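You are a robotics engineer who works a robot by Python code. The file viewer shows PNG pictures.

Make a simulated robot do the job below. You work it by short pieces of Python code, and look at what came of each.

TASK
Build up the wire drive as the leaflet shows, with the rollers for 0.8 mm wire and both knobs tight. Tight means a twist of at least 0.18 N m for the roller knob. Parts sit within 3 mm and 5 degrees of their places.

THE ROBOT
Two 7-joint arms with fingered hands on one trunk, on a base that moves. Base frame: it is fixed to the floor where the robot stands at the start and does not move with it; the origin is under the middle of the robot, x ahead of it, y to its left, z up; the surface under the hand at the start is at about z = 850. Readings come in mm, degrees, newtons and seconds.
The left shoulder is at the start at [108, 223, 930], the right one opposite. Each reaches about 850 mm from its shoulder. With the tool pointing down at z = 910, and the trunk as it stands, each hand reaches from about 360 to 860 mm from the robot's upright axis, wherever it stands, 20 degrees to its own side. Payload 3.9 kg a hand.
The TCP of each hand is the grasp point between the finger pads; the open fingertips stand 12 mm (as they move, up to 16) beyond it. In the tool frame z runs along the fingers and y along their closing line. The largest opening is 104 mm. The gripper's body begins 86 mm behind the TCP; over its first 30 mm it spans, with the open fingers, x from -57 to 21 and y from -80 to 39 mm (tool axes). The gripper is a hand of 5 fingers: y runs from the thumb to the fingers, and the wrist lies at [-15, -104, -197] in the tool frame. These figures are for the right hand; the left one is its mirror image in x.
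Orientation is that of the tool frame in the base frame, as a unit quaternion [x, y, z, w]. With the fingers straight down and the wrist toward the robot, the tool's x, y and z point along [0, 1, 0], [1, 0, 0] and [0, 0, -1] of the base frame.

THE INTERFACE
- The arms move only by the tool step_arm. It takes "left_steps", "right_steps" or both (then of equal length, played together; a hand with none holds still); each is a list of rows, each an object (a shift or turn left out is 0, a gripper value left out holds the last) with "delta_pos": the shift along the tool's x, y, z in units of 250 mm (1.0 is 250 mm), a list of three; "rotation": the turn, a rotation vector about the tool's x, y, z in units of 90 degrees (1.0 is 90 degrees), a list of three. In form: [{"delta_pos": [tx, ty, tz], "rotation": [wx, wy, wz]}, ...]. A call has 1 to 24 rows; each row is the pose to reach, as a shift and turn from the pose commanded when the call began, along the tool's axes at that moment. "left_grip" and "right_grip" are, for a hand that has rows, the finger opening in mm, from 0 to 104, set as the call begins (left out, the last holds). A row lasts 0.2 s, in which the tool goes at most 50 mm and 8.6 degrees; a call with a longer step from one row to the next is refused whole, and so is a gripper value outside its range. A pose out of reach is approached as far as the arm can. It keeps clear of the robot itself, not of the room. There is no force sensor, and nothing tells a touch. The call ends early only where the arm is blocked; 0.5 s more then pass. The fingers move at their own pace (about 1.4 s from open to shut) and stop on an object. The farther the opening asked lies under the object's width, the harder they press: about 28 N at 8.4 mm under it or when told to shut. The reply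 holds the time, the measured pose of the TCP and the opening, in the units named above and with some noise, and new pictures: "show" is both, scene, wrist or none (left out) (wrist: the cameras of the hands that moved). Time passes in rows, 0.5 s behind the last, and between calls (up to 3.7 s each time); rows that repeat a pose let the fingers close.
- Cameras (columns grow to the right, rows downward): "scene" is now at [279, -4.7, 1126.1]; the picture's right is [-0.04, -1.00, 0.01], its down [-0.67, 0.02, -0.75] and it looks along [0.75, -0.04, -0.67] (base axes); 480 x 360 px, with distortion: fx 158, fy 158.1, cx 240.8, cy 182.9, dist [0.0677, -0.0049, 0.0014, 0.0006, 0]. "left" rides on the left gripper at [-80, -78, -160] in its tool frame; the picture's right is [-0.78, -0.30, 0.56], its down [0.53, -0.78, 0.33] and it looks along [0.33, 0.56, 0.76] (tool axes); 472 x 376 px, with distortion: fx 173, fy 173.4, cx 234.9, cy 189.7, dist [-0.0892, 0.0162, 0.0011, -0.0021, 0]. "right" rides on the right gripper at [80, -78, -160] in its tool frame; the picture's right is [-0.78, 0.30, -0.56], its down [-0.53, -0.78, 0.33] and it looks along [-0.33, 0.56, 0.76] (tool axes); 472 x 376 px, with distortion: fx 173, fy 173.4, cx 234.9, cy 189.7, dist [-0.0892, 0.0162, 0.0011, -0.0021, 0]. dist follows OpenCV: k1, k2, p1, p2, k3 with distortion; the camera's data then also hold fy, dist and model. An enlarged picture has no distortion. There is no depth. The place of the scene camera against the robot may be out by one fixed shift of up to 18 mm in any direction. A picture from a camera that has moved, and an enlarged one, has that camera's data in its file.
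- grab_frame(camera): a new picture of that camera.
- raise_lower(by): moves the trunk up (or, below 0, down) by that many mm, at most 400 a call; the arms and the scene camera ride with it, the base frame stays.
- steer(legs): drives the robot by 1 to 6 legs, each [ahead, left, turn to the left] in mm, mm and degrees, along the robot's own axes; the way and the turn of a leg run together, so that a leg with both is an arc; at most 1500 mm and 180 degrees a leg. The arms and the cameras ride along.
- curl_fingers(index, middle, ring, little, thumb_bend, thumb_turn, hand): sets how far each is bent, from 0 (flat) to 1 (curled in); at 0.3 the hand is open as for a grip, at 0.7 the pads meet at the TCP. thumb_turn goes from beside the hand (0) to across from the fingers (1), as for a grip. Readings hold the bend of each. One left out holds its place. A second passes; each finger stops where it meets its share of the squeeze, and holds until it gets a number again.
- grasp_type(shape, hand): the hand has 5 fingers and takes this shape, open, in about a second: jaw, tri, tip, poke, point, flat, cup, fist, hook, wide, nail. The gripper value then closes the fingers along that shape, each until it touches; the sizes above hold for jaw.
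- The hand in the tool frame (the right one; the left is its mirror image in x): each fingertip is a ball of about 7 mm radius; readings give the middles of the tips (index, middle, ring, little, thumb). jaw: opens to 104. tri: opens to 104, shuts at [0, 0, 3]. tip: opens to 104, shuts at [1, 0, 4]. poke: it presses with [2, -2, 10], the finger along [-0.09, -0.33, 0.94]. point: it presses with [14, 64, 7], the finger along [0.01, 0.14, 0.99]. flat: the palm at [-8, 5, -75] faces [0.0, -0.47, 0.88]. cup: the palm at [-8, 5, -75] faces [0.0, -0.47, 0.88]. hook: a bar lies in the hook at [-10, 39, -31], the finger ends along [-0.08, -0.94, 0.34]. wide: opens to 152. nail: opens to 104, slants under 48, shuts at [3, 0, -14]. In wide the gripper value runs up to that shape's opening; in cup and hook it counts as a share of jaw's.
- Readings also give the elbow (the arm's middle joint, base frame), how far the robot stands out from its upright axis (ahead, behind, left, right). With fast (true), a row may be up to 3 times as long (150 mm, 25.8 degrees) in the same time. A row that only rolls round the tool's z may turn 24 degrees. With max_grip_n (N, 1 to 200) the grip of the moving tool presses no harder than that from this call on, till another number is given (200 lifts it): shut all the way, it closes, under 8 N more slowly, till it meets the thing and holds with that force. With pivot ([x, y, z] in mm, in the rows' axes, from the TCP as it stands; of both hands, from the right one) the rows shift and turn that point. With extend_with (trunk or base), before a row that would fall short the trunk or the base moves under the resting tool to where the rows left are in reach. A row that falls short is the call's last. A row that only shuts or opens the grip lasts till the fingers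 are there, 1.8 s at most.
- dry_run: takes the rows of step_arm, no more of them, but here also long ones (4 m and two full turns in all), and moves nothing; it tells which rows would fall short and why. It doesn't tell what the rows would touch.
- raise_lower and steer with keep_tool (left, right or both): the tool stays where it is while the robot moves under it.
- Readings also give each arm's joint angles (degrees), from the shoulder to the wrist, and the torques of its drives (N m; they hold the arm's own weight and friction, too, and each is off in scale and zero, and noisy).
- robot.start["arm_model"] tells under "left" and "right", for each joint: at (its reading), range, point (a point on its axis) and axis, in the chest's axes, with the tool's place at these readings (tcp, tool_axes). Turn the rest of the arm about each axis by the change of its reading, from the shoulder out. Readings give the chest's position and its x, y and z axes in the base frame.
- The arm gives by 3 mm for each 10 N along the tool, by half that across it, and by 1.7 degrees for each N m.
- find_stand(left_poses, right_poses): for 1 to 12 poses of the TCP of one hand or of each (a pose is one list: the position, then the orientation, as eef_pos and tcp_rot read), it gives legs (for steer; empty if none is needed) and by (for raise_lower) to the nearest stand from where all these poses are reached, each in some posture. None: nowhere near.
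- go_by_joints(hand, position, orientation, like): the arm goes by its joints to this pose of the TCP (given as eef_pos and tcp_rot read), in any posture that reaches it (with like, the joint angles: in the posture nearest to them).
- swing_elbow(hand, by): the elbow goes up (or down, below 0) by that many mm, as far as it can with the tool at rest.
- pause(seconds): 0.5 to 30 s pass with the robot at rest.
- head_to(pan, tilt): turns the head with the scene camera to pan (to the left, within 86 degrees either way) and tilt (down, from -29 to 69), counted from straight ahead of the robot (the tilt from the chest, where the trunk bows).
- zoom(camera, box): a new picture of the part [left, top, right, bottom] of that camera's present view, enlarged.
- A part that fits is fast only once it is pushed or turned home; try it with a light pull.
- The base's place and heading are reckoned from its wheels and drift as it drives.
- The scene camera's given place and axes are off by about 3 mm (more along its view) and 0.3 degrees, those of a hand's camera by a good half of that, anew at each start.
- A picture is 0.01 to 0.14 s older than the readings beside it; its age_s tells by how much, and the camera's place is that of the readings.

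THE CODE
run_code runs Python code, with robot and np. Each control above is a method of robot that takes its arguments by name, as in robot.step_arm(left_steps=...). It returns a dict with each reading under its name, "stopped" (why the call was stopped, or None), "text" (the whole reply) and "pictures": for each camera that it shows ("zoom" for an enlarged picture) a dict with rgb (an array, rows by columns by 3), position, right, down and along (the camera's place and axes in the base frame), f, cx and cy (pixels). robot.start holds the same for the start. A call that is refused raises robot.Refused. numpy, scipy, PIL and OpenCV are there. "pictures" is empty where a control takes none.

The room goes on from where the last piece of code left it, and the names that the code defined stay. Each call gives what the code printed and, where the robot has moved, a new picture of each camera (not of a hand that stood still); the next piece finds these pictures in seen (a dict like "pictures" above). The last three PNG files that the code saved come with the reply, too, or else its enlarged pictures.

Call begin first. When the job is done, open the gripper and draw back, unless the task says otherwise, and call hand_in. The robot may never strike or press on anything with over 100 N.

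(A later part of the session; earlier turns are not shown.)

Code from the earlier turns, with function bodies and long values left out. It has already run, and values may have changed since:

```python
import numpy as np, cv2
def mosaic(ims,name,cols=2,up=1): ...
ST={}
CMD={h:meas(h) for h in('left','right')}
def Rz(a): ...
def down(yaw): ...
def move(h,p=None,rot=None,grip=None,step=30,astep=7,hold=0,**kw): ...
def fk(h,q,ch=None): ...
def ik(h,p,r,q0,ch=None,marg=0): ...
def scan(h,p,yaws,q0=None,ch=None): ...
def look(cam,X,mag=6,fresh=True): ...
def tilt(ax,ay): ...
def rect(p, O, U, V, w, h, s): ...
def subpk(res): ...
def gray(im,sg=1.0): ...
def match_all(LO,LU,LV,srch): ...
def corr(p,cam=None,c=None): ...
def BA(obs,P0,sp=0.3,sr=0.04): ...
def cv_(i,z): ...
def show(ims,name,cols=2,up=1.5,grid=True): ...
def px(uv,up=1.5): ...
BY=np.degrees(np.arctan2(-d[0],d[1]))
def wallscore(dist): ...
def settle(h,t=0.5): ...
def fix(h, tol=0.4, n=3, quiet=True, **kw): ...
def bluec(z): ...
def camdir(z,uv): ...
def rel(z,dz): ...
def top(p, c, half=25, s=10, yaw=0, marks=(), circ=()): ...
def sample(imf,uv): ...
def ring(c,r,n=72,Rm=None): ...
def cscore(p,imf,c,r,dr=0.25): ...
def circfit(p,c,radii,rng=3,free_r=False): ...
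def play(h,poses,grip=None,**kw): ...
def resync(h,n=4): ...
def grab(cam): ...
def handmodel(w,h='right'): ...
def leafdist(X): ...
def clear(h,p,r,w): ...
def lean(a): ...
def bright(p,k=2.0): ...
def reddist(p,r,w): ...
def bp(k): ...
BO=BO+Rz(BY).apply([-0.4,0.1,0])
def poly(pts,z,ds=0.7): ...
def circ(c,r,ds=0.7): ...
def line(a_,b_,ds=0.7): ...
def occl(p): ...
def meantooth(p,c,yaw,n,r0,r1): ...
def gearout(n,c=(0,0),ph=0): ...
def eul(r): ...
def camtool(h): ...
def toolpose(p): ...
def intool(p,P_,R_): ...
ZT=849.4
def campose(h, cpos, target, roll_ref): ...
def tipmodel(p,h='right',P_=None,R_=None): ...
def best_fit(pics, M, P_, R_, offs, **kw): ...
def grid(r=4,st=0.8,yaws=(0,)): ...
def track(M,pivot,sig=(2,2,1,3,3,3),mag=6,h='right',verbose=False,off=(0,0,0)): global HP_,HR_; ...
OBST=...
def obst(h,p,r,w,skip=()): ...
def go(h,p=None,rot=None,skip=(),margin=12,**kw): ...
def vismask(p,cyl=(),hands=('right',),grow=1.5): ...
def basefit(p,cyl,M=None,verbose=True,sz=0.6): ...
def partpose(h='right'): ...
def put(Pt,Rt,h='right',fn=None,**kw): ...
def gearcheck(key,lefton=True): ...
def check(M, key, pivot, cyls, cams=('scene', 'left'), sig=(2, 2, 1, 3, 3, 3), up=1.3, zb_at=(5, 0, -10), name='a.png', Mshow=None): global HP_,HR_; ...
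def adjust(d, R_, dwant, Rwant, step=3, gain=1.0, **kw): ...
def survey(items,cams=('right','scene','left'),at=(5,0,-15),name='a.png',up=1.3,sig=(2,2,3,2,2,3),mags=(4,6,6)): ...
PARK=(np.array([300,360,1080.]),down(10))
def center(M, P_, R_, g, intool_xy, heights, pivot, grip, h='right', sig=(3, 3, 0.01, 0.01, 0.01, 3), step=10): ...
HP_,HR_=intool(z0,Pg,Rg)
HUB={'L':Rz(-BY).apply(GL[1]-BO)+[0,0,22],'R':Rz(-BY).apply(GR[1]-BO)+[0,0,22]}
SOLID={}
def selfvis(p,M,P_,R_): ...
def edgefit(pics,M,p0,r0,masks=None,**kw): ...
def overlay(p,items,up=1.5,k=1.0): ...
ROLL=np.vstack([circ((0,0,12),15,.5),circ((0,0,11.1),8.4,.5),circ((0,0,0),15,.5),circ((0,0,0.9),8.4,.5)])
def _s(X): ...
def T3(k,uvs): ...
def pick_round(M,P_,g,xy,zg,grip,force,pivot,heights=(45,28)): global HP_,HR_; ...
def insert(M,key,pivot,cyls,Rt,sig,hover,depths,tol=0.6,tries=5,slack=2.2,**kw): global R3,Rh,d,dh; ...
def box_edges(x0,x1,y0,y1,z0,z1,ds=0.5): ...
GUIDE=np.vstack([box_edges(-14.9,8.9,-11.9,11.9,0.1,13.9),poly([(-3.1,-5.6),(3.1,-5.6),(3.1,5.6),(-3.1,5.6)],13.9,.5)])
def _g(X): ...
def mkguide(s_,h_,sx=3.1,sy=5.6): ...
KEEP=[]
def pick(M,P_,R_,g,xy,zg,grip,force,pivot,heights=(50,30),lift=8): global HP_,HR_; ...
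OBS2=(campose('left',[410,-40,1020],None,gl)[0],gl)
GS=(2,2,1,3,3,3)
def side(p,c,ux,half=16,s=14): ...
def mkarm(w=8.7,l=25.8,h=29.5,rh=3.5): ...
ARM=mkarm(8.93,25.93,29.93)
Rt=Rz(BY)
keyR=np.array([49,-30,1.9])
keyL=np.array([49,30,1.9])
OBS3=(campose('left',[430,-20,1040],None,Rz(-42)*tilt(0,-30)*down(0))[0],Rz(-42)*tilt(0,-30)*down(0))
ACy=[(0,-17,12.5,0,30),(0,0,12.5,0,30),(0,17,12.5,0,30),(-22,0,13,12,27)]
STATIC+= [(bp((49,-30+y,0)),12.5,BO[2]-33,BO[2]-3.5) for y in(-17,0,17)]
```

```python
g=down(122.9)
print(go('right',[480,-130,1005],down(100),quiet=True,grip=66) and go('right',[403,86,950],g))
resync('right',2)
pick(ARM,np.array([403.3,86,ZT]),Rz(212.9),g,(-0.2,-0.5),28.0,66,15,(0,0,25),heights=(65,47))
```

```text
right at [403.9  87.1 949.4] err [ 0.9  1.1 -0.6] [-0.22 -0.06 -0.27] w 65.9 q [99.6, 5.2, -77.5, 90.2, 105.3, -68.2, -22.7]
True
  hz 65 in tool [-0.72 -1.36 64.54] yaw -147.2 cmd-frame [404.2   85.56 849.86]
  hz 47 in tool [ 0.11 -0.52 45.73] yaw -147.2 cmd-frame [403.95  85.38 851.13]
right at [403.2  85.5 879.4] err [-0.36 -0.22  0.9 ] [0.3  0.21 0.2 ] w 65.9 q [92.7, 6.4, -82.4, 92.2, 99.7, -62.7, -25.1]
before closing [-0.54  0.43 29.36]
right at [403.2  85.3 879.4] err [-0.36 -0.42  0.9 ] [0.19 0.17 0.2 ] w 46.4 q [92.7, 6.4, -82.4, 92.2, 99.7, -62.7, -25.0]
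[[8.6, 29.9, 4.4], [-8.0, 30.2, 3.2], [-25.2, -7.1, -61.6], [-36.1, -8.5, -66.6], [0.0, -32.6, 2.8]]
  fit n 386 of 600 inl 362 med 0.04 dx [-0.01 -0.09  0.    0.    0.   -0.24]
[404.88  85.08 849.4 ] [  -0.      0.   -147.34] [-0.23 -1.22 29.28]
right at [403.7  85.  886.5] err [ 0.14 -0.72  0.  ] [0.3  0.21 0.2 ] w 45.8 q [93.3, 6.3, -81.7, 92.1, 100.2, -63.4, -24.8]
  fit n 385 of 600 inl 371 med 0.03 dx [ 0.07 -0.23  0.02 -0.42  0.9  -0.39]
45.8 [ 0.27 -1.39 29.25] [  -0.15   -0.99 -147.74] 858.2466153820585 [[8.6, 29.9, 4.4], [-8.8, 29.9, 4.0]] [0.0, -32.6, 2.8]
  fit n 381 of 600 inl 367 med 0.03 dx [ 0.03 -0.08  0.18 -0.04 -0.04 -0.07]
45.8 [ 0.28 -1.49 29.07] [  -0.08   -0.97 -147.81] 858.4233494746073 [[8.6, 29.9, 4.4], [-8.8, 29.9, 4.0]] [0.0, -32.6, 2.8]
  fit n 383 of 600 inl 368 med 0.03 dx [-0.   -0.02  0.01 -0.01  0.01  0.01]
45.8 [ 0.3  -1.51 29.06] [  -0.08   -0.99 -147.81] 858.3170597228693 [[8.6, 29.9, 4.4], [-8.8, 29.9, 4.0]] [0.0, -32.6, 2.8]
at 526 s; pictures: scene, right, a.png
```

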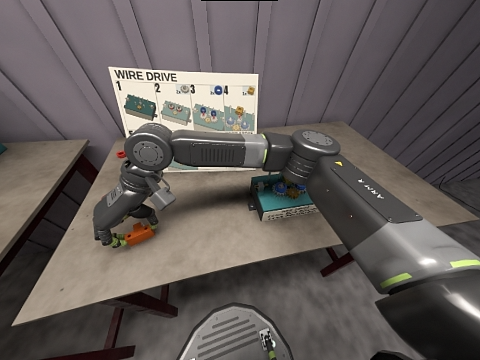

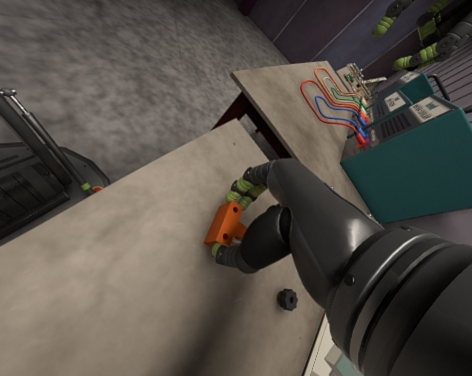

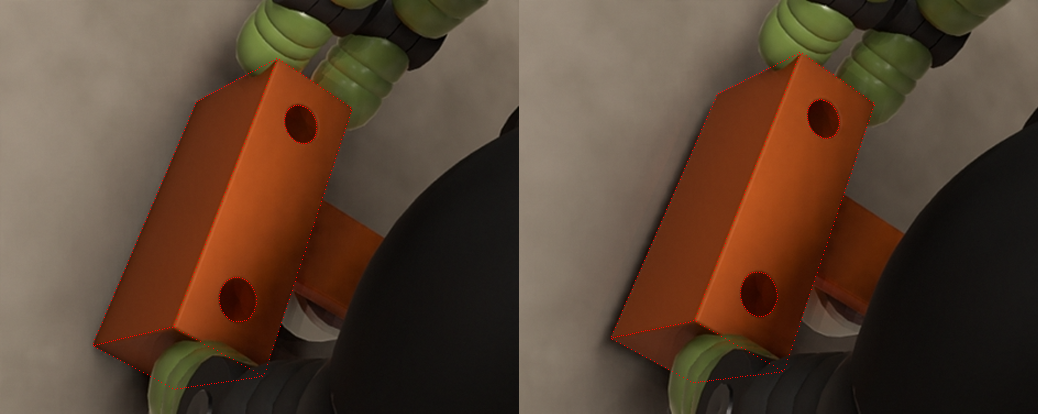

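```python
del OBST['arm1']
move('right',CMD['right'][0]+[0,0,45],step=12,quiet=True)
ok=go('right',[470,-110,1005],down(85),step=25,quiet=True) and go('right',[530,-400,1005],down(40),step=25,quiet=True) and go('right',[570,-530,960],down(0),step=25,quiet=True) and go('right',[570,-530,905],down(-48),step=20);print(ok)
if ok:
    resync('right',2);z,P2,R2=track(ARM,(0,0,25),sig=(2,2,1,4,4,4));print(P2,eul(R2),HP_)
    put([570,-530,ZT+6],Rz(42),step=6);z,P2,R2=track(ARM,(0,0,25),sig=(2,2,1,4,4,4));print(P2,eul(R2),HP_)
    mosaic([overlay(z,[(ARM,P2,R2)],1.1)],'a.png',1)
```

```text
right at [ 570.6 -530.8  903.1] err [ 0.6 -0.8 -1.9] [-0.02 -0.25  0.31] w 44.6 q [96.7, 93.1, -82.6, 128.0, 56.7, -98.8, 94.2]
True
[ 570.65 -529.47  873.51] [ 0.02 -0.59 41.64] [-0.05 -1.47 29.45]
right at [ 572.7 -529.9  882.2] err [ 1.55  1.   -2.65] [ 0.01  0.15 -0.19] w 44.6 q [94.4, 92.6, -84.3, 127.6, 54.6, -96.7, 95.7]
[ 571.81 -530.11  853.82] [ 0.01  0.17 41.76] [-0.08 -1.46 29.49]
at 537 s; pictures: scene, right, a.png
```

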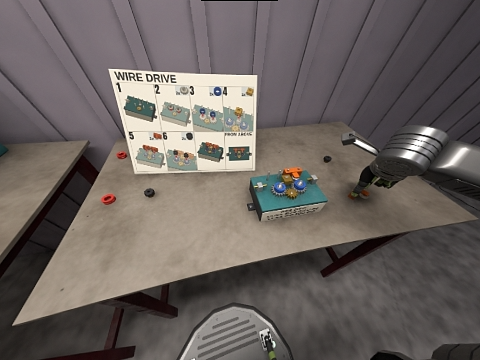

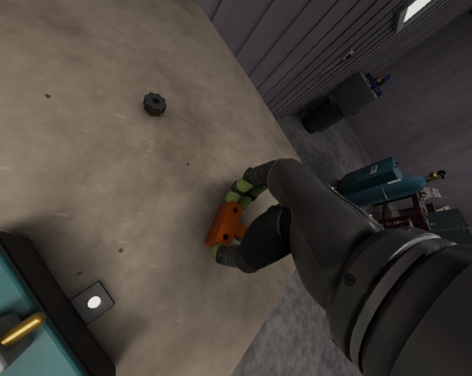

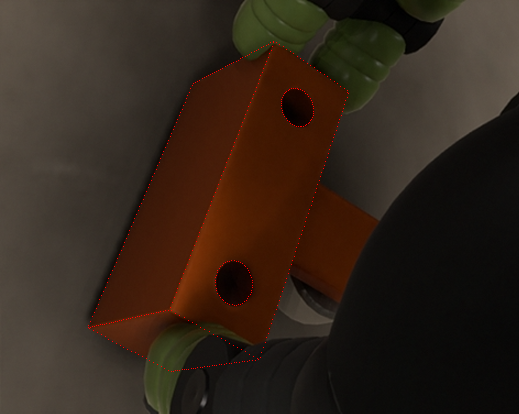

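```python
move('right',CMD['right'][0]+[0,0,-4.8],step=1.6,hold=1)
z,P2,R2=track(ARM,(0,0,25),sig=(2,2,1,4,4,4));print(P2,eul(R2),HP_)
move('right',grip=64,hold=3,quiet=True)
move('right',CMD['right'][0]+[0,0,70],step=9,quiet=True)
g=down(eul(R2)[2]+90)
ok=go('right',None,down(40),quiet=True) and go('right',None,g);print(ok)
if ok:
    resync('right',2)
    a=look('right',np.r_[P2[:2],870],6)
    Pg,Rg=best_fit(a,ARM,np.r_[P2[:2],ZT],Rz(eul(R2)[2]),grid(3.2,.8,(-2,0,2)),sig=(3,3,.01,.01,.01,3));print(Pg,eul(Rg))
    mosaic([overlay(a,[(ARM,Pg,Rg)],1.1)],'a.png',1)
```

```text
right at [ 570.9 -531.4  878.8] err [-0.25 -0.5  -1.25] [-0.1   0.1  -0.18] w 44.6 q [93.8, 92.9, -84.7, 127.6, 54.0, -95.9, 96.0]
[ 571.43 -531.23  850.33] [ 0.06  0.29 41.54] [ 0.01 -1.45 29.36]
right at [ 573.6 -530.6  948.3] err [ 2.45  0.3  -1.75] [ 0.03  0.25 -0.07] w 65.2 q [109.3, 77.8, -90.3, 75.5, 125.8, -115.7, -106.1]
True
  fit n 422 of 600 inl 409 med 0.04 dx [-0.01  0.29  0.    0.   -0.    0.22]
[ 571.42 -530.95  849.4 ] [-0.   -0.   41.76]
at 550 s; pictures: scene, right, a.png
```

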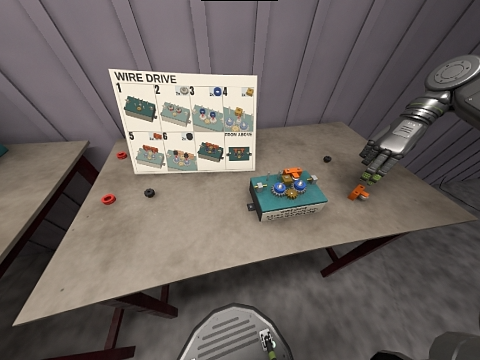

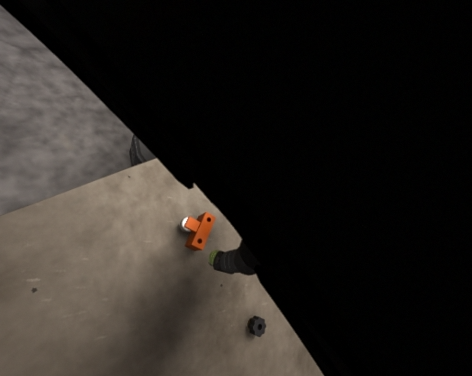

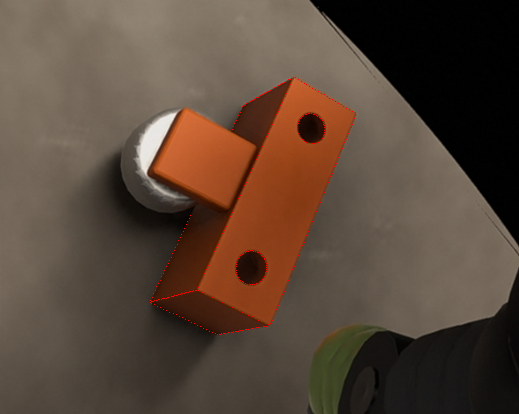

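```python
def camgap(q,h='right'):
    P_,R_,pts=fk(h,q);c=P_+R_.apply(camtool(h)[0]);a_,b_=pts[3],pts[5];t=np.clip((c-a_)@(b_-a_)/((b_-a_)@(b_-a_)),0,1);return round(float(np.linalg.norm(c-a_-t*(b_-a_)))),round(float(t),2)
for q in(ST['right_joint angles'],[98.2,57.8,-59.2,78.9,124.5,-113.7,-71.8],[95.1,64.9,-66.3,96.6,121.4,-88.9,-50],[92.2,75.1,-66.8,110.6,121.6,-80.8,-44.3]): print(q,camgap(q))
print(ST['right_joint torques'],ST['right_elbow'])
q=np.array(ST['right_joint angles'])
for z in(930,900,878):
    q,e=ik('right',np.array([571,-531,z]),g,q);print(z,q.round(),camgap(q))
for q3 in(-60,-75,-90,-110,-130):
    q0=q.copy();q0[2]=q3;q0[0]=80-(q3+70)*.8
    qq,e=ik('right',np.array([571,-531,878]),g,q0);print(qq.round(),round(e,1),camgap(qq),fk('right',qq)[2][3].round())
```

```text
[109.3, 77.8, -90.3, 75.5, 125.8, -115.7, -106.1] (33, 0.67)
[98.2, 57.8, -59.2, 78.9, 124.5, -113.7, -71.8] (23, 0.66)
[95.1, 64.9, -66.3, 96.6, 121.4, -88.9, -50] (71, 0.75)
[92.2, 75.1, -66.8, 110.6, 121.6, -80.8, -44.3] (83, 0.79)
[7.88, -2.13, 6.02, -0.04, 0.64, -0.45, -0.06] [361.7, -651.5, 1089.4]
930 [ 107.   79.  -91.   77.  125. -113. -108.] (36, 0.68)
900 [ 104.   79.  -93.   77.  125. -109. -111.] (41, 0.68)
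878 [ 102.   79.  -94.   77.  125. -106. -113.] (46, 0.69)
[  75.   78.  -60.   77.  119. -111. -109.] 0.0 (39, 0.68) [ 354. -651. 1048.]
[  86.   79.  -75.   77.  121. -109. -111.] 0.0 (42, 0.68) [ 354. -653. 1060.]
[  98.   79.  -89.   77.  124. -107. -112.] 0.0 (44, 0.69) [ 353. -653. 1072.]
[ 113.   79. -108.   77.  127. -104. -114.] 0.0 (48, 0.69) [ 353. -653. 1087.]
[ 128.   77. -127.   77.  131. -101. -117.] 0.0 (53, 0.7) [ 354. -650. 1105.]
at 550 s; pictures: none, as the robot has not moved
```

```python
pick(ARM,Pg,Rg,g,(-0.5,-0.5),28.6,66,15,(0,0,25),heights=(65,47))
```

```text
hz 65 in tool [-1.58  0.47 65.53] yaw 41.8 cmd-frame [ 571.59 -529.5   848.87]
  hz 47 in tool [-0.74 -0.26 48.33] yaw 42.0 cmd-frame [ 571.61 -529.16  847.54]
right at [ 571.4 -528.7  876.4] err [ 0.5   0.49 -0.41] [ 0.03  0.25 -0.07] w 67.1 q [100.4, 79.4, -92.3, 78.0, 124.4, -106.3, -112.0]
before closing [-0.55 -1.27 27.92]
right at [ 571.5 -528.6  876.6] err [ 0.6   0.59 -0.21] [ 0.03  0.25 -0.07] w 46.0 q [100.4, 79.4, -92.3, 78.0, 124.4, -106.2, -112.0]
[[9.1, 29.0, 4.3], [-9.6, 28.2, 4.0], [-24.0, -7.1, -61.7], [-36.3, -7.3, -67.1], [0.4, -33.0, 3.7]]
  fit n 345 of 600 inl 316 med 0.07 dx [ 0.13  0.13 -0.    0.   -0.   -0.66]
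[ 572.58 -531.88  849.4 ] [-0.   -0.   41.26] [-0.62 -2.3  28.06]
right at [ 571.3 -528.9  885.4] err [0.4  0.29 0.59] [ 0.07  0.15 -0.07] w 45.4 q [101.0, 79.3, -91.7, 78.0, 124.5, -107.2, -111.1]
  fit n 340 of 600 inl 320 med 0.03 dx [ 0.13 -0.15  0.15  0.42 -0.17  0.17]
45.4 [-0.79 -2.41 27.9 ] [ 0.19 -0.43 41.3 ] 858.1461782753308 [[9.1, 29.0, 4.3], [-9.6, 28.2, 4.0]] [0.4, -33.0, 3.7]
  fit n 340 of 600 inl 318 med 0.03 dx [ 0.06 -0.08  0.13  0.01 -0.02 -0.01]
45.4 [-0.79 -2.51 27.77] [ 0.19 -0.42 41.31] 858.1452424510616 [[9.1, 29.0, 4.3], [-9.6, 28.2, 4.0]] [0.4, -33.0, 3.7]
  fit n 342 of 600 inl 318 med 0.04 dx [-0.04  0.05 -0.12 -0.01 -0.02 -0.01]
45.4 [-0.8  -2.45 27.89] [ 0.17 -0.43 41.31] 858.0314241287715 [[9.1, 29.0, 4.3], [-9.6, 28.2, 4.0]] [0.4, -33.0, 3.7]
at 559 s; pictures: scene, right, a.png
```

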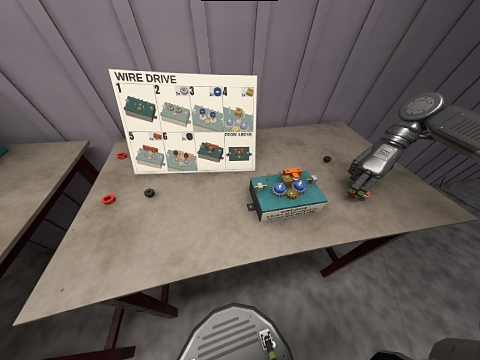

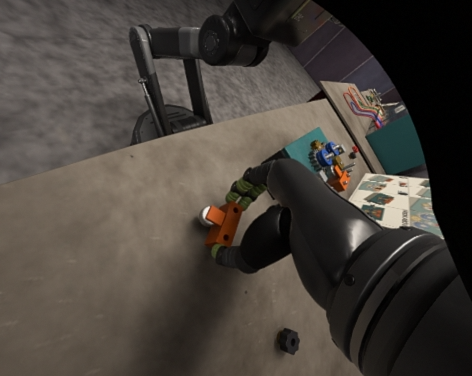

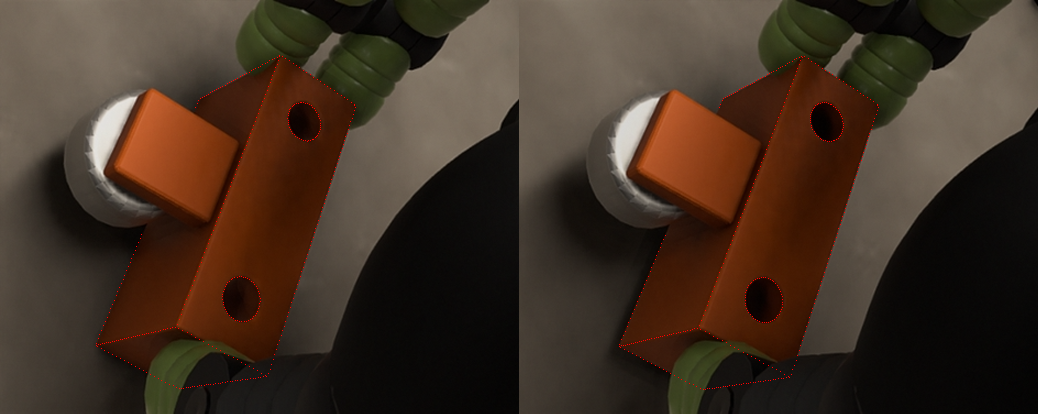

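```python
Rt=Rz(BY)
ok=go('right',[571,-525,915],down(90),step=10,quiet=True) and go('right',[570,-470,1005],down(85),step=20,quiet=True) and go('right',[570,-330,1005],down(95),step=25,quiet=True) and put(bp(keyL)+[0,0,28],Rt,fn=go,step=25,skip=('base',),quiet=True); print(ok)
if ok:
    resync('right',2);track(ARM,(0,0,25),sig=(2,2,1,4,4,4))
    put(bp(keyL)+[0,0,7],Rt,step=8)
    OBS4=(OBS3[0]+[-15,30,0],OBS3[1])
    print(go('left',[500,120,1030],Rz(-35)*tilt(0,-25)*down(0),quiet=True,step=45) and go('left',*OBS4,quiet=True))
    d,R3,dh,Rh=check(ARM,keyL,(0,0,20),ACy,sig=GS,zb_at=(15,5,-10))
    if np.linalg.norm(d[:2])<3 and d[2]>3: print(insert(ARM,keyL,(0,0,20),ACy,Rt,GS,2.3,(-3.5,-11,-18),tol=0.55,tries=6,slack=1.8,zb_at=(15,5,-10)))
```

```text
True
right at [ 570.  -255.2  981.8] err [-1.47 -2.64  1.48] [0.09 0.1  0.23] w 44.8 q [107.0, 60.7, -82.5, 100.5, 124.3, -78.8, -45.7]
True
hand cam: [-0.92 -2.65  7.84] [-0.17 -0.67 13.58] | joint: [-0.88 -2.72  7.86] [-0.2  -0.88 13.53] | in tool [-1.2  -2.74 28.33] w 44.4 zerr 2.5
hand cam: [-1.47  0.35  2.16] [-0.04 -0.1  13.08] | joint: [-1.42  0.26  2.22] [-0.06 -0.36 13.  ] | in tool [-1.23 -2.74 28.37] w 44.4 zerr 0.8
hand cam: [-0.11  0.2   2.63] [ 0.05 -0.03 13.16] | joint: [-0.06  0.06  2.65] [-0.06 -0.27 13.04] | in tool [-1.23 -2.82 28.23] w 44.4 zerr 0.8
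hand cam: [ 0.16  0.55 -4.02] [-0.02 -0.11 13.17] | joint: [ 0.19  0.41 -3.87] [-0.07 -0.39 13.08] | in tool [-1.3  -2.86 28.34] w 44.4 zerr 1.6
hand cam: [  0.3    0.6  -10.53] [ 0.23 -0.16 13.11] | joint: [  0.38   0.57 -10.68] [ 0.13 -0.31 13.09] | in tool [-1.25 -3.14 28.05] w 44.7 zerr 0.9
hand cam: [  0.8    0.28 -17.58] [ 0.34 -0.22 13.16] | joint: [  0.83   0.23 -17.64] [ 0.38 -0.41 13.16] | in tool [-1.31 -2.93 28.2 ] w 44.7 zerr 1.4
True
at 576 s; pictures: scene, right, left, a.png
```

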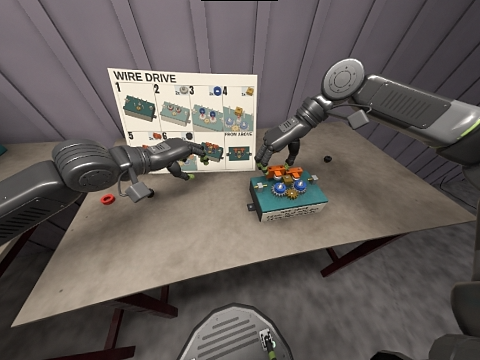

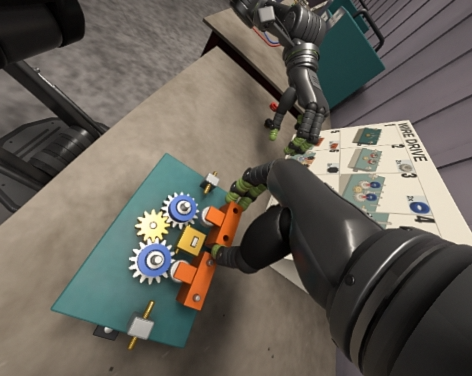

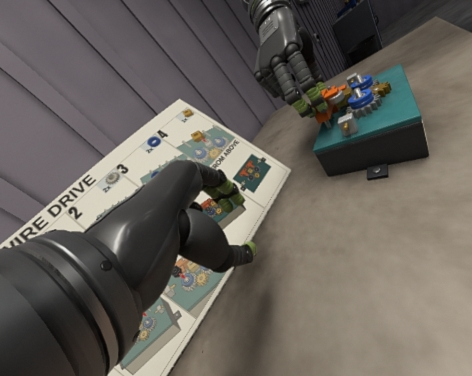

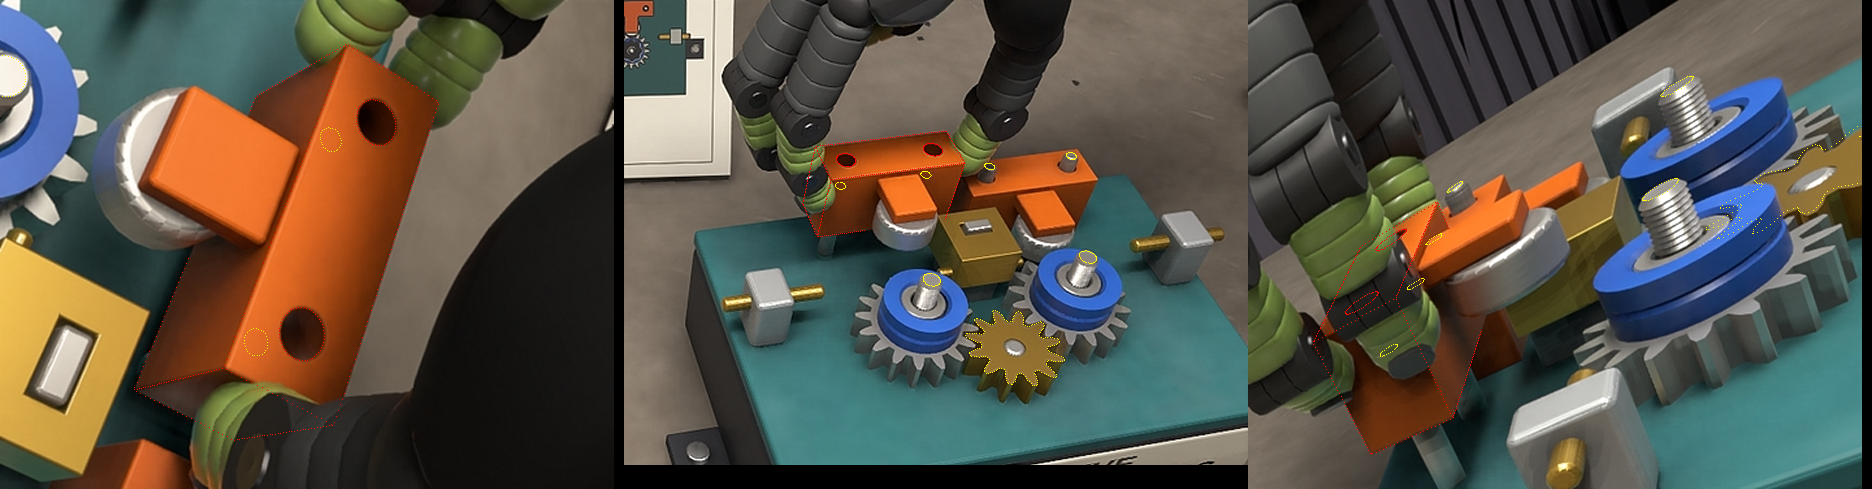

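```python
move('right',CMD['right'][0]+[0,0,-1],step=2,quiet=True)
move('right',grip=62,hold=3,quiet=True)
move('right',CMD['right'][0]+[0,0,45],step=7,quiet=True)
go('right',bp((65,-10,70)),down(80),quiet=True)
o,pics=survey([(ARM,bp((49,30,-33.5)),Rz(BY)),(ARM,bp((49,-30,-33.5)),Rz(BY)),(ROLL,bp(HUB['L']-[0,0,12]),Rz(0)),(ROLL,bp(HUB['R']-[0,0,12]),Rz(0)),(GUIDE,bp((26,0,-19.7)),Rz(BY))],sig=(2,2,3,2,2,2),at=(22,0,-15),mags=(3.8,6,6))
```

```text
fit n 1159 of 1800 inl 862 med 0.11 dx [ 0.01 -0.04 -0.26 -0.06 -0.56 -0.15]
in base frame [ 49.    29.96 -33.76] [-0.19 -0.53 -0.14]
  fit n 1091 of 1800 inl 819 med 0.12 dx [ 0.46 -0.1  -0.25 -0.   -0.45 -0.02]
in base frame [ 49.42 -30.2  -33.75] [-0.11 -0.44 -0.02]
  fit n 1163 of 1758 inl 942 med 0.06 dx [ 0.01 -0.61  0.14  0.03 -0.15 -0.81]
in base frame [ -0.22  29.87 -22.56] [  0.03  -0.15 -13.98]
  fit n 1148 of 1758 inl 831 med 0.09 dx [-0.22 -0.5   0.27 -0.03 -0.12  0.67]
in base frame [ -0.82 -30.18 -22.62] [ -0.04  -0.12 -12.51]
  fit n 1184 of 1656 inl 821 med 0.12 dx [ 0.06  0.26 -0.04 -0.68 -0.05  0.38]
in base frame [ 26.12   0.24 -19.74] [-0.67  0.11  0.38]
at 582 s; pictures: scene, right, a.png
```

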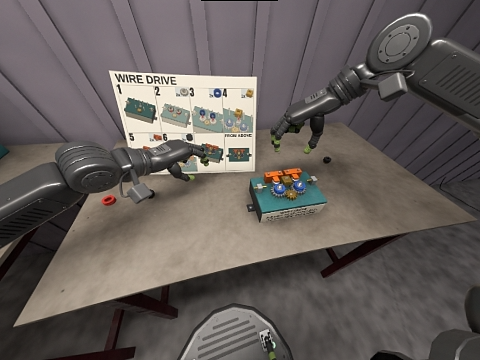

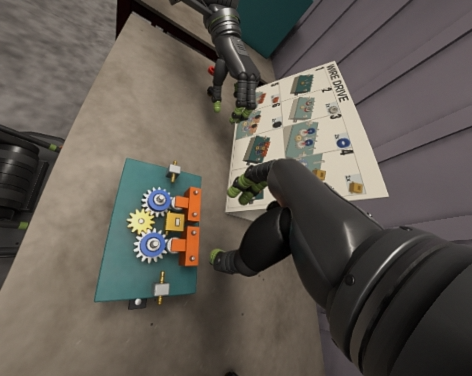

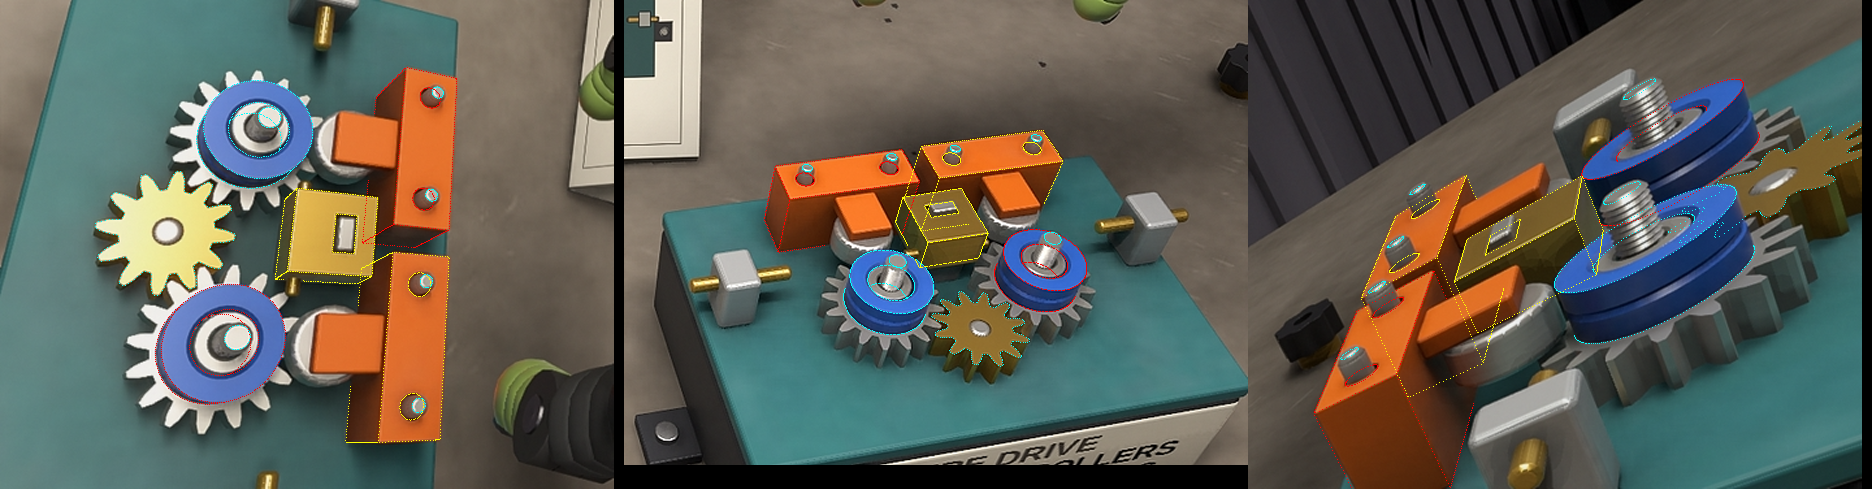

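```python
STATIC+= [(bp((49,30+y,0)),12.5,BO[2]-33,BO[2]-3.5) for y in(-17,0,17)]
k2=np.array([742,-502,ZT]);g=down(60)
print(go('right',[640,-430,1000],g,quiet=True,grip=40) and go('right',[742,-502,930],g))
resync('right',2)
a=look('right',k2+[0,0,12],6);b=look('scene',k2+[0,0,12],6)
c=circfit(a,k2+[0,0,20],[4.4],5);print(c)
mosaic([bright(dict(rgb=top(a,c,18,16)),1.8),cv2.resize(bright(a,1.8),None,fx=1.5,fy=1.5)],'a.png',2)
```

```text
right at [ 738.9 -502.5  929.5] err [-3.1 -0.5 -0.5] [0.36 0.02 0.34] w 40.3 q [99.6, 69.5, -82.7, 61.7, 115.9, -75.7, -54.1]
True
[ 741.32 -500.66  869.4 ]
at 585 s; pictures: scene, right, a.png
```

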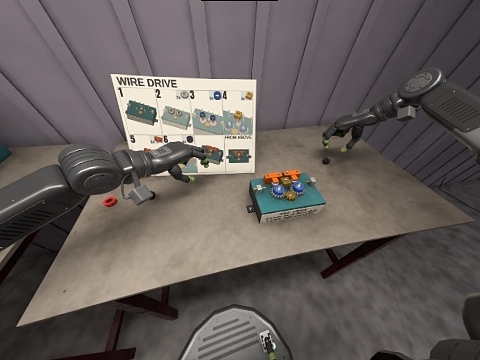

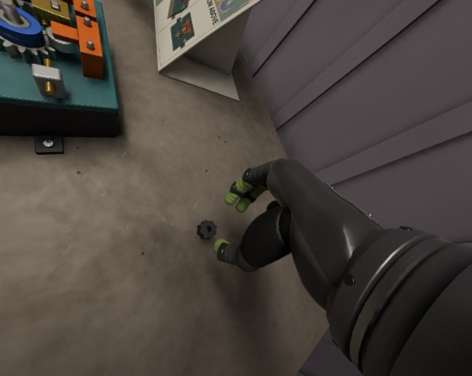

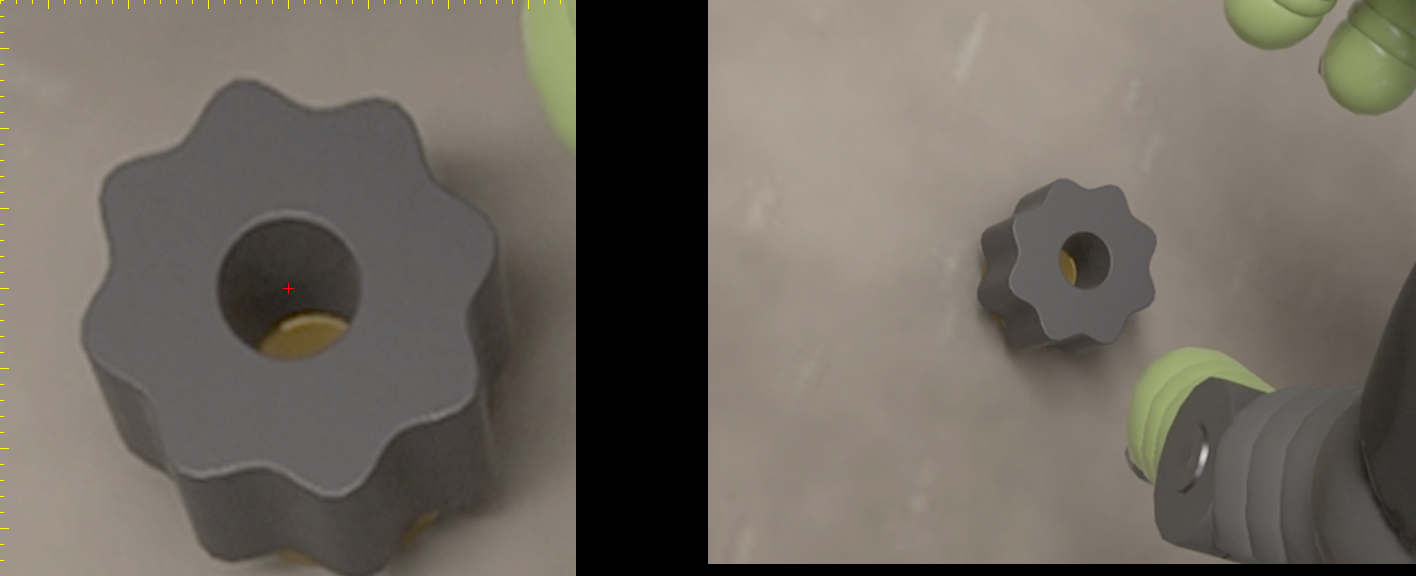

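```python
GAM=1.0
_look=look
def look(cam,X,mag=6,fresh=True):
    z=_look(cam,X,mag,fresh);z['rgb0']=z['rgb']
    if GAM!=1: z['rgb']=bright(z,GAM)
    return z
_occl=occl
def occl(p): return _occl(dict(rgb=p.get('rgb0',p['rgb'])))
def mkknob(rc=10,hz=8):
    th=np.radians(np.arange(0,360,2.5));rr=12.2+0.95*np.cos(8*th);o_=np.c_[rr*np.cos(th),rr*np.sin(th)]
    M=np.vstack([poly(o_,19.9),poly(o_,hz),circ((0,0,19.7),4.5,.35),circ((0,0,0.05),rc,.6)])
    def f(X):
        x,y,z=X.T;r=np.hypot(x,y);return ((r<12.15+0.95*np.cos(8*np.arctan2(y,x)))&(z>hz+.05)&(z<19.85)&(r>4.7))|((r<rc-.05)&(z>.1)&(z<hz+.1))
    SOLID[id(M)]=f;KEEP.append(M);return M
KNOB=mkknob();GAM=1.7
a=look('right',k2+[0,0,12],6);b=look('scene',k2+[0,0,12],6)
Pg,Rg=edgefit(a,KNOB,np.r_[c[:2],ZT],Rz(12.7),sig=(3,3,.01,.01,.01,3),minc=3,ranges=(1,.6,.4));print(Pg,eul(Rg))
P2,R2=edgefit(a,KNOB,Pg,Rg,sig=(3,3,3,3,3,3),pivot=(0,0,15),minc=3,ranges=(.6,.4));print(P2,eul(R2))
Pb_,Rb_=edgefit(b,KNOB,Pg,Rg,sig=(3,3,.01,.01,.01,3),minc=3)
im=overlay(a,[(KNOB,Pg,Rg)],3)[330:800,480:980];im2=overlay(b,[(KNOB,Pb_,Rb_)],5)[650:1120,950:1450]
mosaic([im,im2],'a.png',2)
```

```text
fit n 311 of 472 inl 212 med 0.12 dx [ 0.05  0.    0.    0.   -0.    1.2 ]
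[ 741.37 -500.65  849.4 ] [ 0.  -0.  13.9]
  fit n 313 of 472 inl 262 med 0.08 dx [-1.22 -0.32  2.44  0.2   0.23  0.53]
[ 740.1  -500.92  851.84] [ 0.25  0.17 14.43]
  fit n 349 of 472 inl 112 med 0.33 dx [ 0.5  -1.33  0.   -0.   -0.    0.71]
at 585 s; pictures: a.png
```

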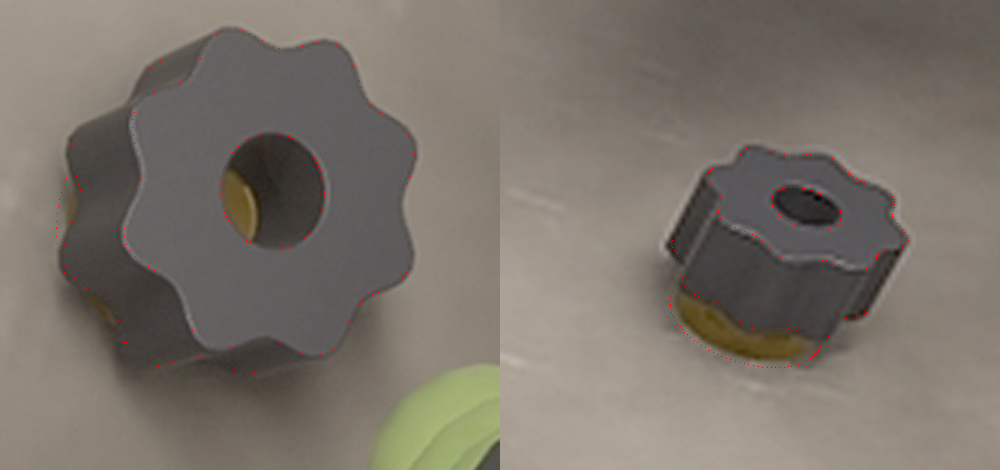

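```python
def mkknob(rc=9,hz=8,r0=12.3):
    th=np.radians(np.arange(0,360,2.5));rr=r0+0.95*np.cos(8*th);o_=np.c_[rr*np.cos(th),rr*np.sin(th)]
    M=np.vstack([poly(o_,19.9),poly(o_,hz),circ((0,0,19.7),4.5,.35),circ((0,0,0.05),rc,.6)])
    def f(X):
        x,y,z=X.T;r=np.hypot(x,y);return ((r<r0-.05+0.95*np.cos(8*np.arctan2(y,x)))&(z>hz+.05)&(z<19.85)&(r>4.7))|((r<rc-.05)&(z>.1)&(z<hz+.1))
    SOLID[id(M)]=f;KEEP.append(M);return M
KNOB=mkknob()
_ef2=edgefit
def edgefit(pics,M,p0,r0,**kw):
    if M is KNOB: kw.setdefault('minc',3)
    return _ef2(pics,M,p0,r0,**kw)
P2,R2=edgefit(a,KNOB,Pg,Rg,sig=(3,3,3,3,3,3),pivot=(0,0,15),ranges=(.6,.4));print(P2,eul(R2))
g=down(59.2)
pick(KNOB,Pg,Rz(14.2),g,(-0.2,-0.5),17.8,38,12,(0,0,15),heights=(52,36))
```

```text
fit n 303 of 462 inl 263 med 0.06 dx [-0.98 -0.29  1.89 -0.25  0.85  0.5 ]
[ 740.17 -501.01  851.29] [-0.03  0.88 14.4 ]
  hz 52 in tool [-0.65 -0.2  52.61] yaw 14.9 cmd-frame [ 741.92 -500.63  848.79]
  hz 36 in tool [ 1.52 -1.46 34.96] yaw 14.6 cmd-frame [ 739.94 -500.57  849.83]
right at [ 741.5 -502.1  868. ] err [ 1.08 -2.05  0.89] [-0.23 -0.41 -0.05] w 39.0 q [91.2, 70.1, -82.6, 63.3, 117.2, -67.3, -56.6]
before closing [-0.43  0.03 18.75]
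right at [ 741.6 -502.   868. ] err [ 1.18 -1.95  0.89] [-0.23 -0.41  0.06] w 18.1 q [91.2, 70.1, -82.6, 63.3, 117.2, -67.3, -56.6]
[[8.2, 14.4, 4.7], [-8.9, 14.4, 4.7], [-25.7, -6.2, -63.2], [-36.0, -6.8, -67.6], [-0.4, -19.3, 3.4]]
  fit n 222 of 462 inl 143 med 0.12 dx [ 0.    0.08  0.   -0.    0.   -0.63]
[ 742.39 -502.95  849.4 ] [ 0.   0.  18.4] [-1.12 -1.35 18.67]
right at [ 742.5 -500.2  875.5] err [ 2.08 -0.15  0.39] [-0.23 -0.41 -0.05] w 17.2 q [92.0, 70.0, -82.2, 63.2, 116.7, -68.3, -55.9]
  fit n 223 of 462 inl 165 med 0.09 dx [-0.87  0.14  1.02 -1.76 -0.36  0.13]
17.2 [-0.63 -2.03 17.63] [-1.81  0.07 18.46] 856.9262860759892 [[8.2, 14.4, 4.7], [-8.9, 14.4, 4.7]] [-0.4, -19.3, 3.4]
  fit n 223 of 462 inl 178 med 0.09 dx [-0.48 -0.1   0.72  0.01 -0.24 -0.05]
17.2 [-0.33 -2.33 16.91] [-1.89 -0.15 18.42] 857.334438429048 [[8.2, 14.4, 4.7], [-8.9, 14.4, 4.7]] [-0.4, -19.3, 3.4]
  fit n 223 of 462 inl 181 med 0.08 dx [-0.32 -0.07  0.47  0.02 -0.12 -0.23]
17.2 [-0.12 -2.53 16.43] [-1.91 -0.27 18.18] 857.805776655421 [[8.2, 14.4, 4.7], [-8.9, 14.4, 4.7]] [-0.4, -19.3, 3.4]
at 593 s; pictures: scene, right, a.png
```

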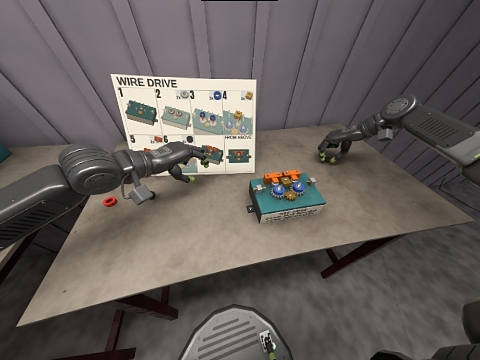

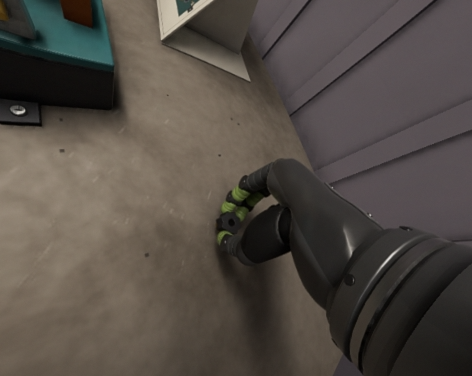

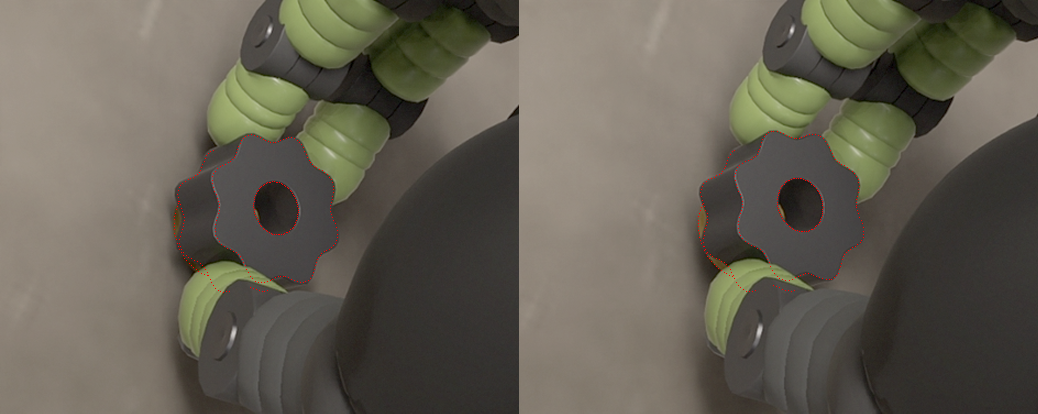

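```python
del OBST['knob2']
KNOB=mkknob(r0=12.42);HP_=np.array([-0.9,-1.6,18.4]);KS=(2,2,0.3,3,3,3)
z,P2,R2=track(KNOB,(0,0,15),sig=KS,verbose=True);print(HP_,eul(R2))
Rt=Rz(eul(R2)[2]+(108-59.2))
move('right',CMD['right'][0]+[0,0,40],step=12,quiet=True)
ok=go('right',[640,-460,990],down(80),step=25,quiet=True) and put(bp('sR')+[0,0,28],Rt,fn=go,step=25,skip=('base',),quiet=True); print(ok)
if ok:
    resync('right',2);track(KNOB,(0,0,15),sig=KS)
    put(bp('sR')+[0,0,7],Rt,step=8)
    print(go('left',*OBS2,quiet=True))
    KC=[(0,0,9,0,8),(0,0,13,8,20)]
    d,R3,dh,Rh=check(KNOB,'sR',(0,0,15),KC,sig=KS);print(camgap(ST['right_joint angles']))
```

```text
fit n 230 of 462 inl 184 med 0.1 dx [ 0.21 -0.17  0.12 -0.15  2.62  0.2 ]
[-0.6  -2.02 18.27] [-1.23  2.27 18.4 ]
True
right at [ 538.5 -323.3  967.9] err [ 0.69  0.07 -0.6 ] [0.34 0.1  0.01] w 18.4 q [98.2, 72.6, -76.1, 106.1, 127.4, -83.1, -57.4]
True
hand cam: [1.16 0.97 6.13] [ 1.03 -0.93 68.81] | joint: [ 0.68 -0.07  7.3 ] [ 0.96 -0.38 69.16] | in tool [-1.22 -1.53 18.13] w 18.4 zerr -0.3
(69, 0.74)
at 600 s; pictures: scene, right, left, a.png
```

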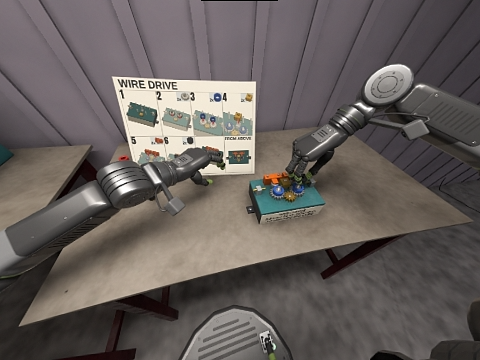

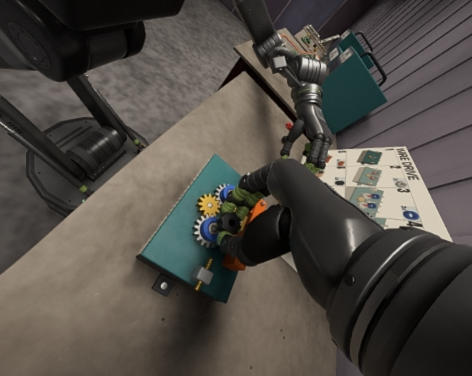

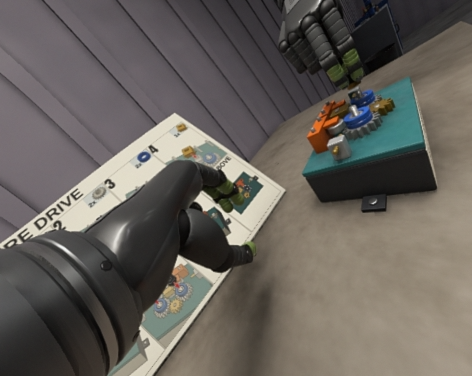

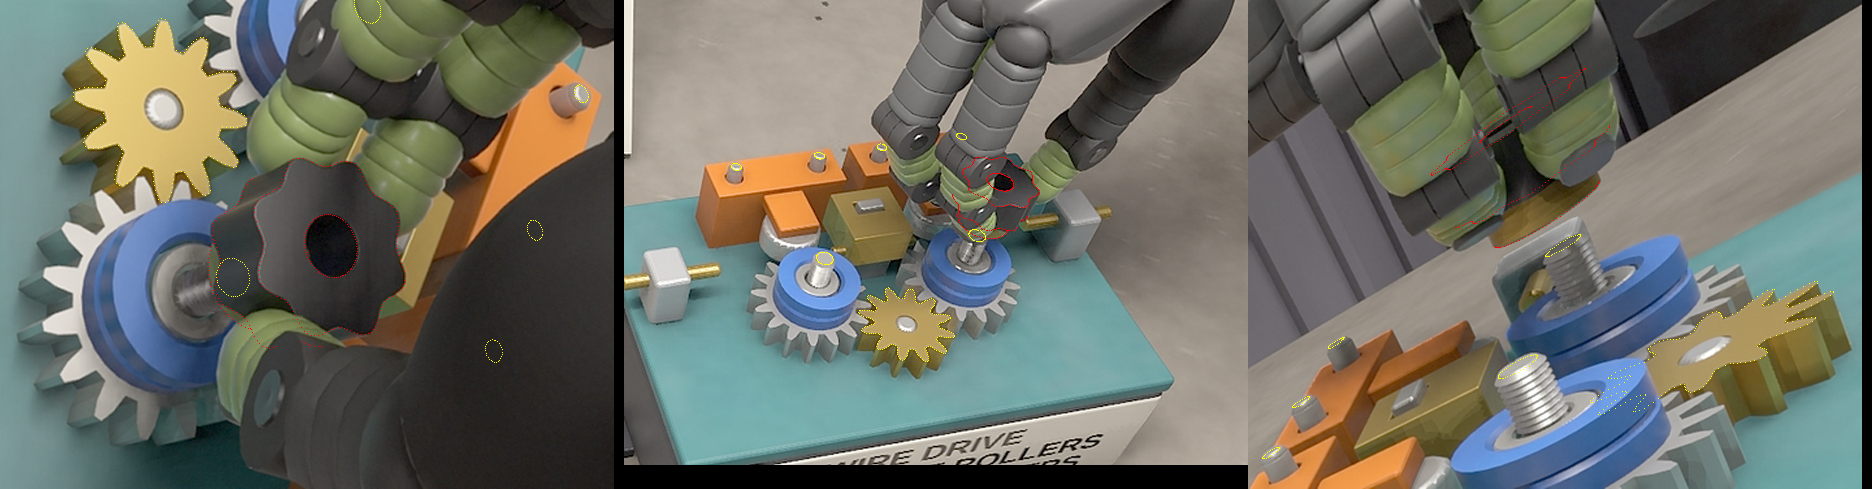

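```python
Rt=Rz(eul(Rh)[2])
if insert(KNOB,'sR',(0,0,15),KC,Rt,KS,2.0,(),tol=0.5,tries=6):
    for i in range(4):
        z0=d[2];move('right',CMD['right'][0]+[-0.4*d[0],-0.4*d[1],-1.6],step=1.6,quiet=True); d,R3,dh,Rh=check(KNOB,'sR',(0,0,15),KC,sig=KS)
        print('   cmd z',round(CMD['right'][0][2]-BO[2],1),ST['right_fingertips'][0],ST['right_fingertips'][4])
```

```text
hand cam: [0.4  0.68 0.95] [ 1.02 -0.07 69.11] | joint: [-0.02 -0.04  2.14] [ 1.09 -0.31 69.53] | in tool [-1.02 -1.37 18.06] w 18.4 zerr -1.9
hand cam: [-0.88  0.92  0.15] [ 1.13 -0.24 69.16] | joint: [-1.1  0.4  0.9] [ 0.95 -0.29 69.35] | in tool [-0.88 -1.31 17.98] w 18.2 zerr 0.3
   cmd z 18.3 [8.2, 14.4, 4.7] [-1.3, -18.8, 2.3]
hand cam: [ 0.27  1.18 -1.78] [ 1.48  0.62 68.53] | joint: [ 0.07  0.51 -0.75] [ 1.11  0.52 68.56] | in tool [-0.47 -1.43 17.89] w 17.8 zerr -0.5
   cmd z 16.7 [8.0, 14.6, 4.0] [0.0, -18.2, 2.9]
hand cam: [-0.57  0.9  -3.8 ] [ 1.05  0.87 68.23] | joint: [-0.89  0.01 -2.4 ] [ 0.72  0.74 68.35] | in tool [-0.39 -1.6  17.81] w 17.8 zerr 0.9
   cmd z 15.1 [8.0, 14.6, 4.0] [0.0, -18.2, 2.9]
hand cam: [-0.3   1.07 -4.1 ] [ 0.98  1.02 68.22] | joint: [-0.56  0.23 -2.92] [ 0.51  1.11 68.26] | in tool [-0.32 -1.69 17.72] w 17.8 zerr 2.1
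   cmd z 13.5 [8.0, 14.6, 4.0] [0.0, -18.2, 2.9]
at 604 s; pictures: scene, right, a.png
```

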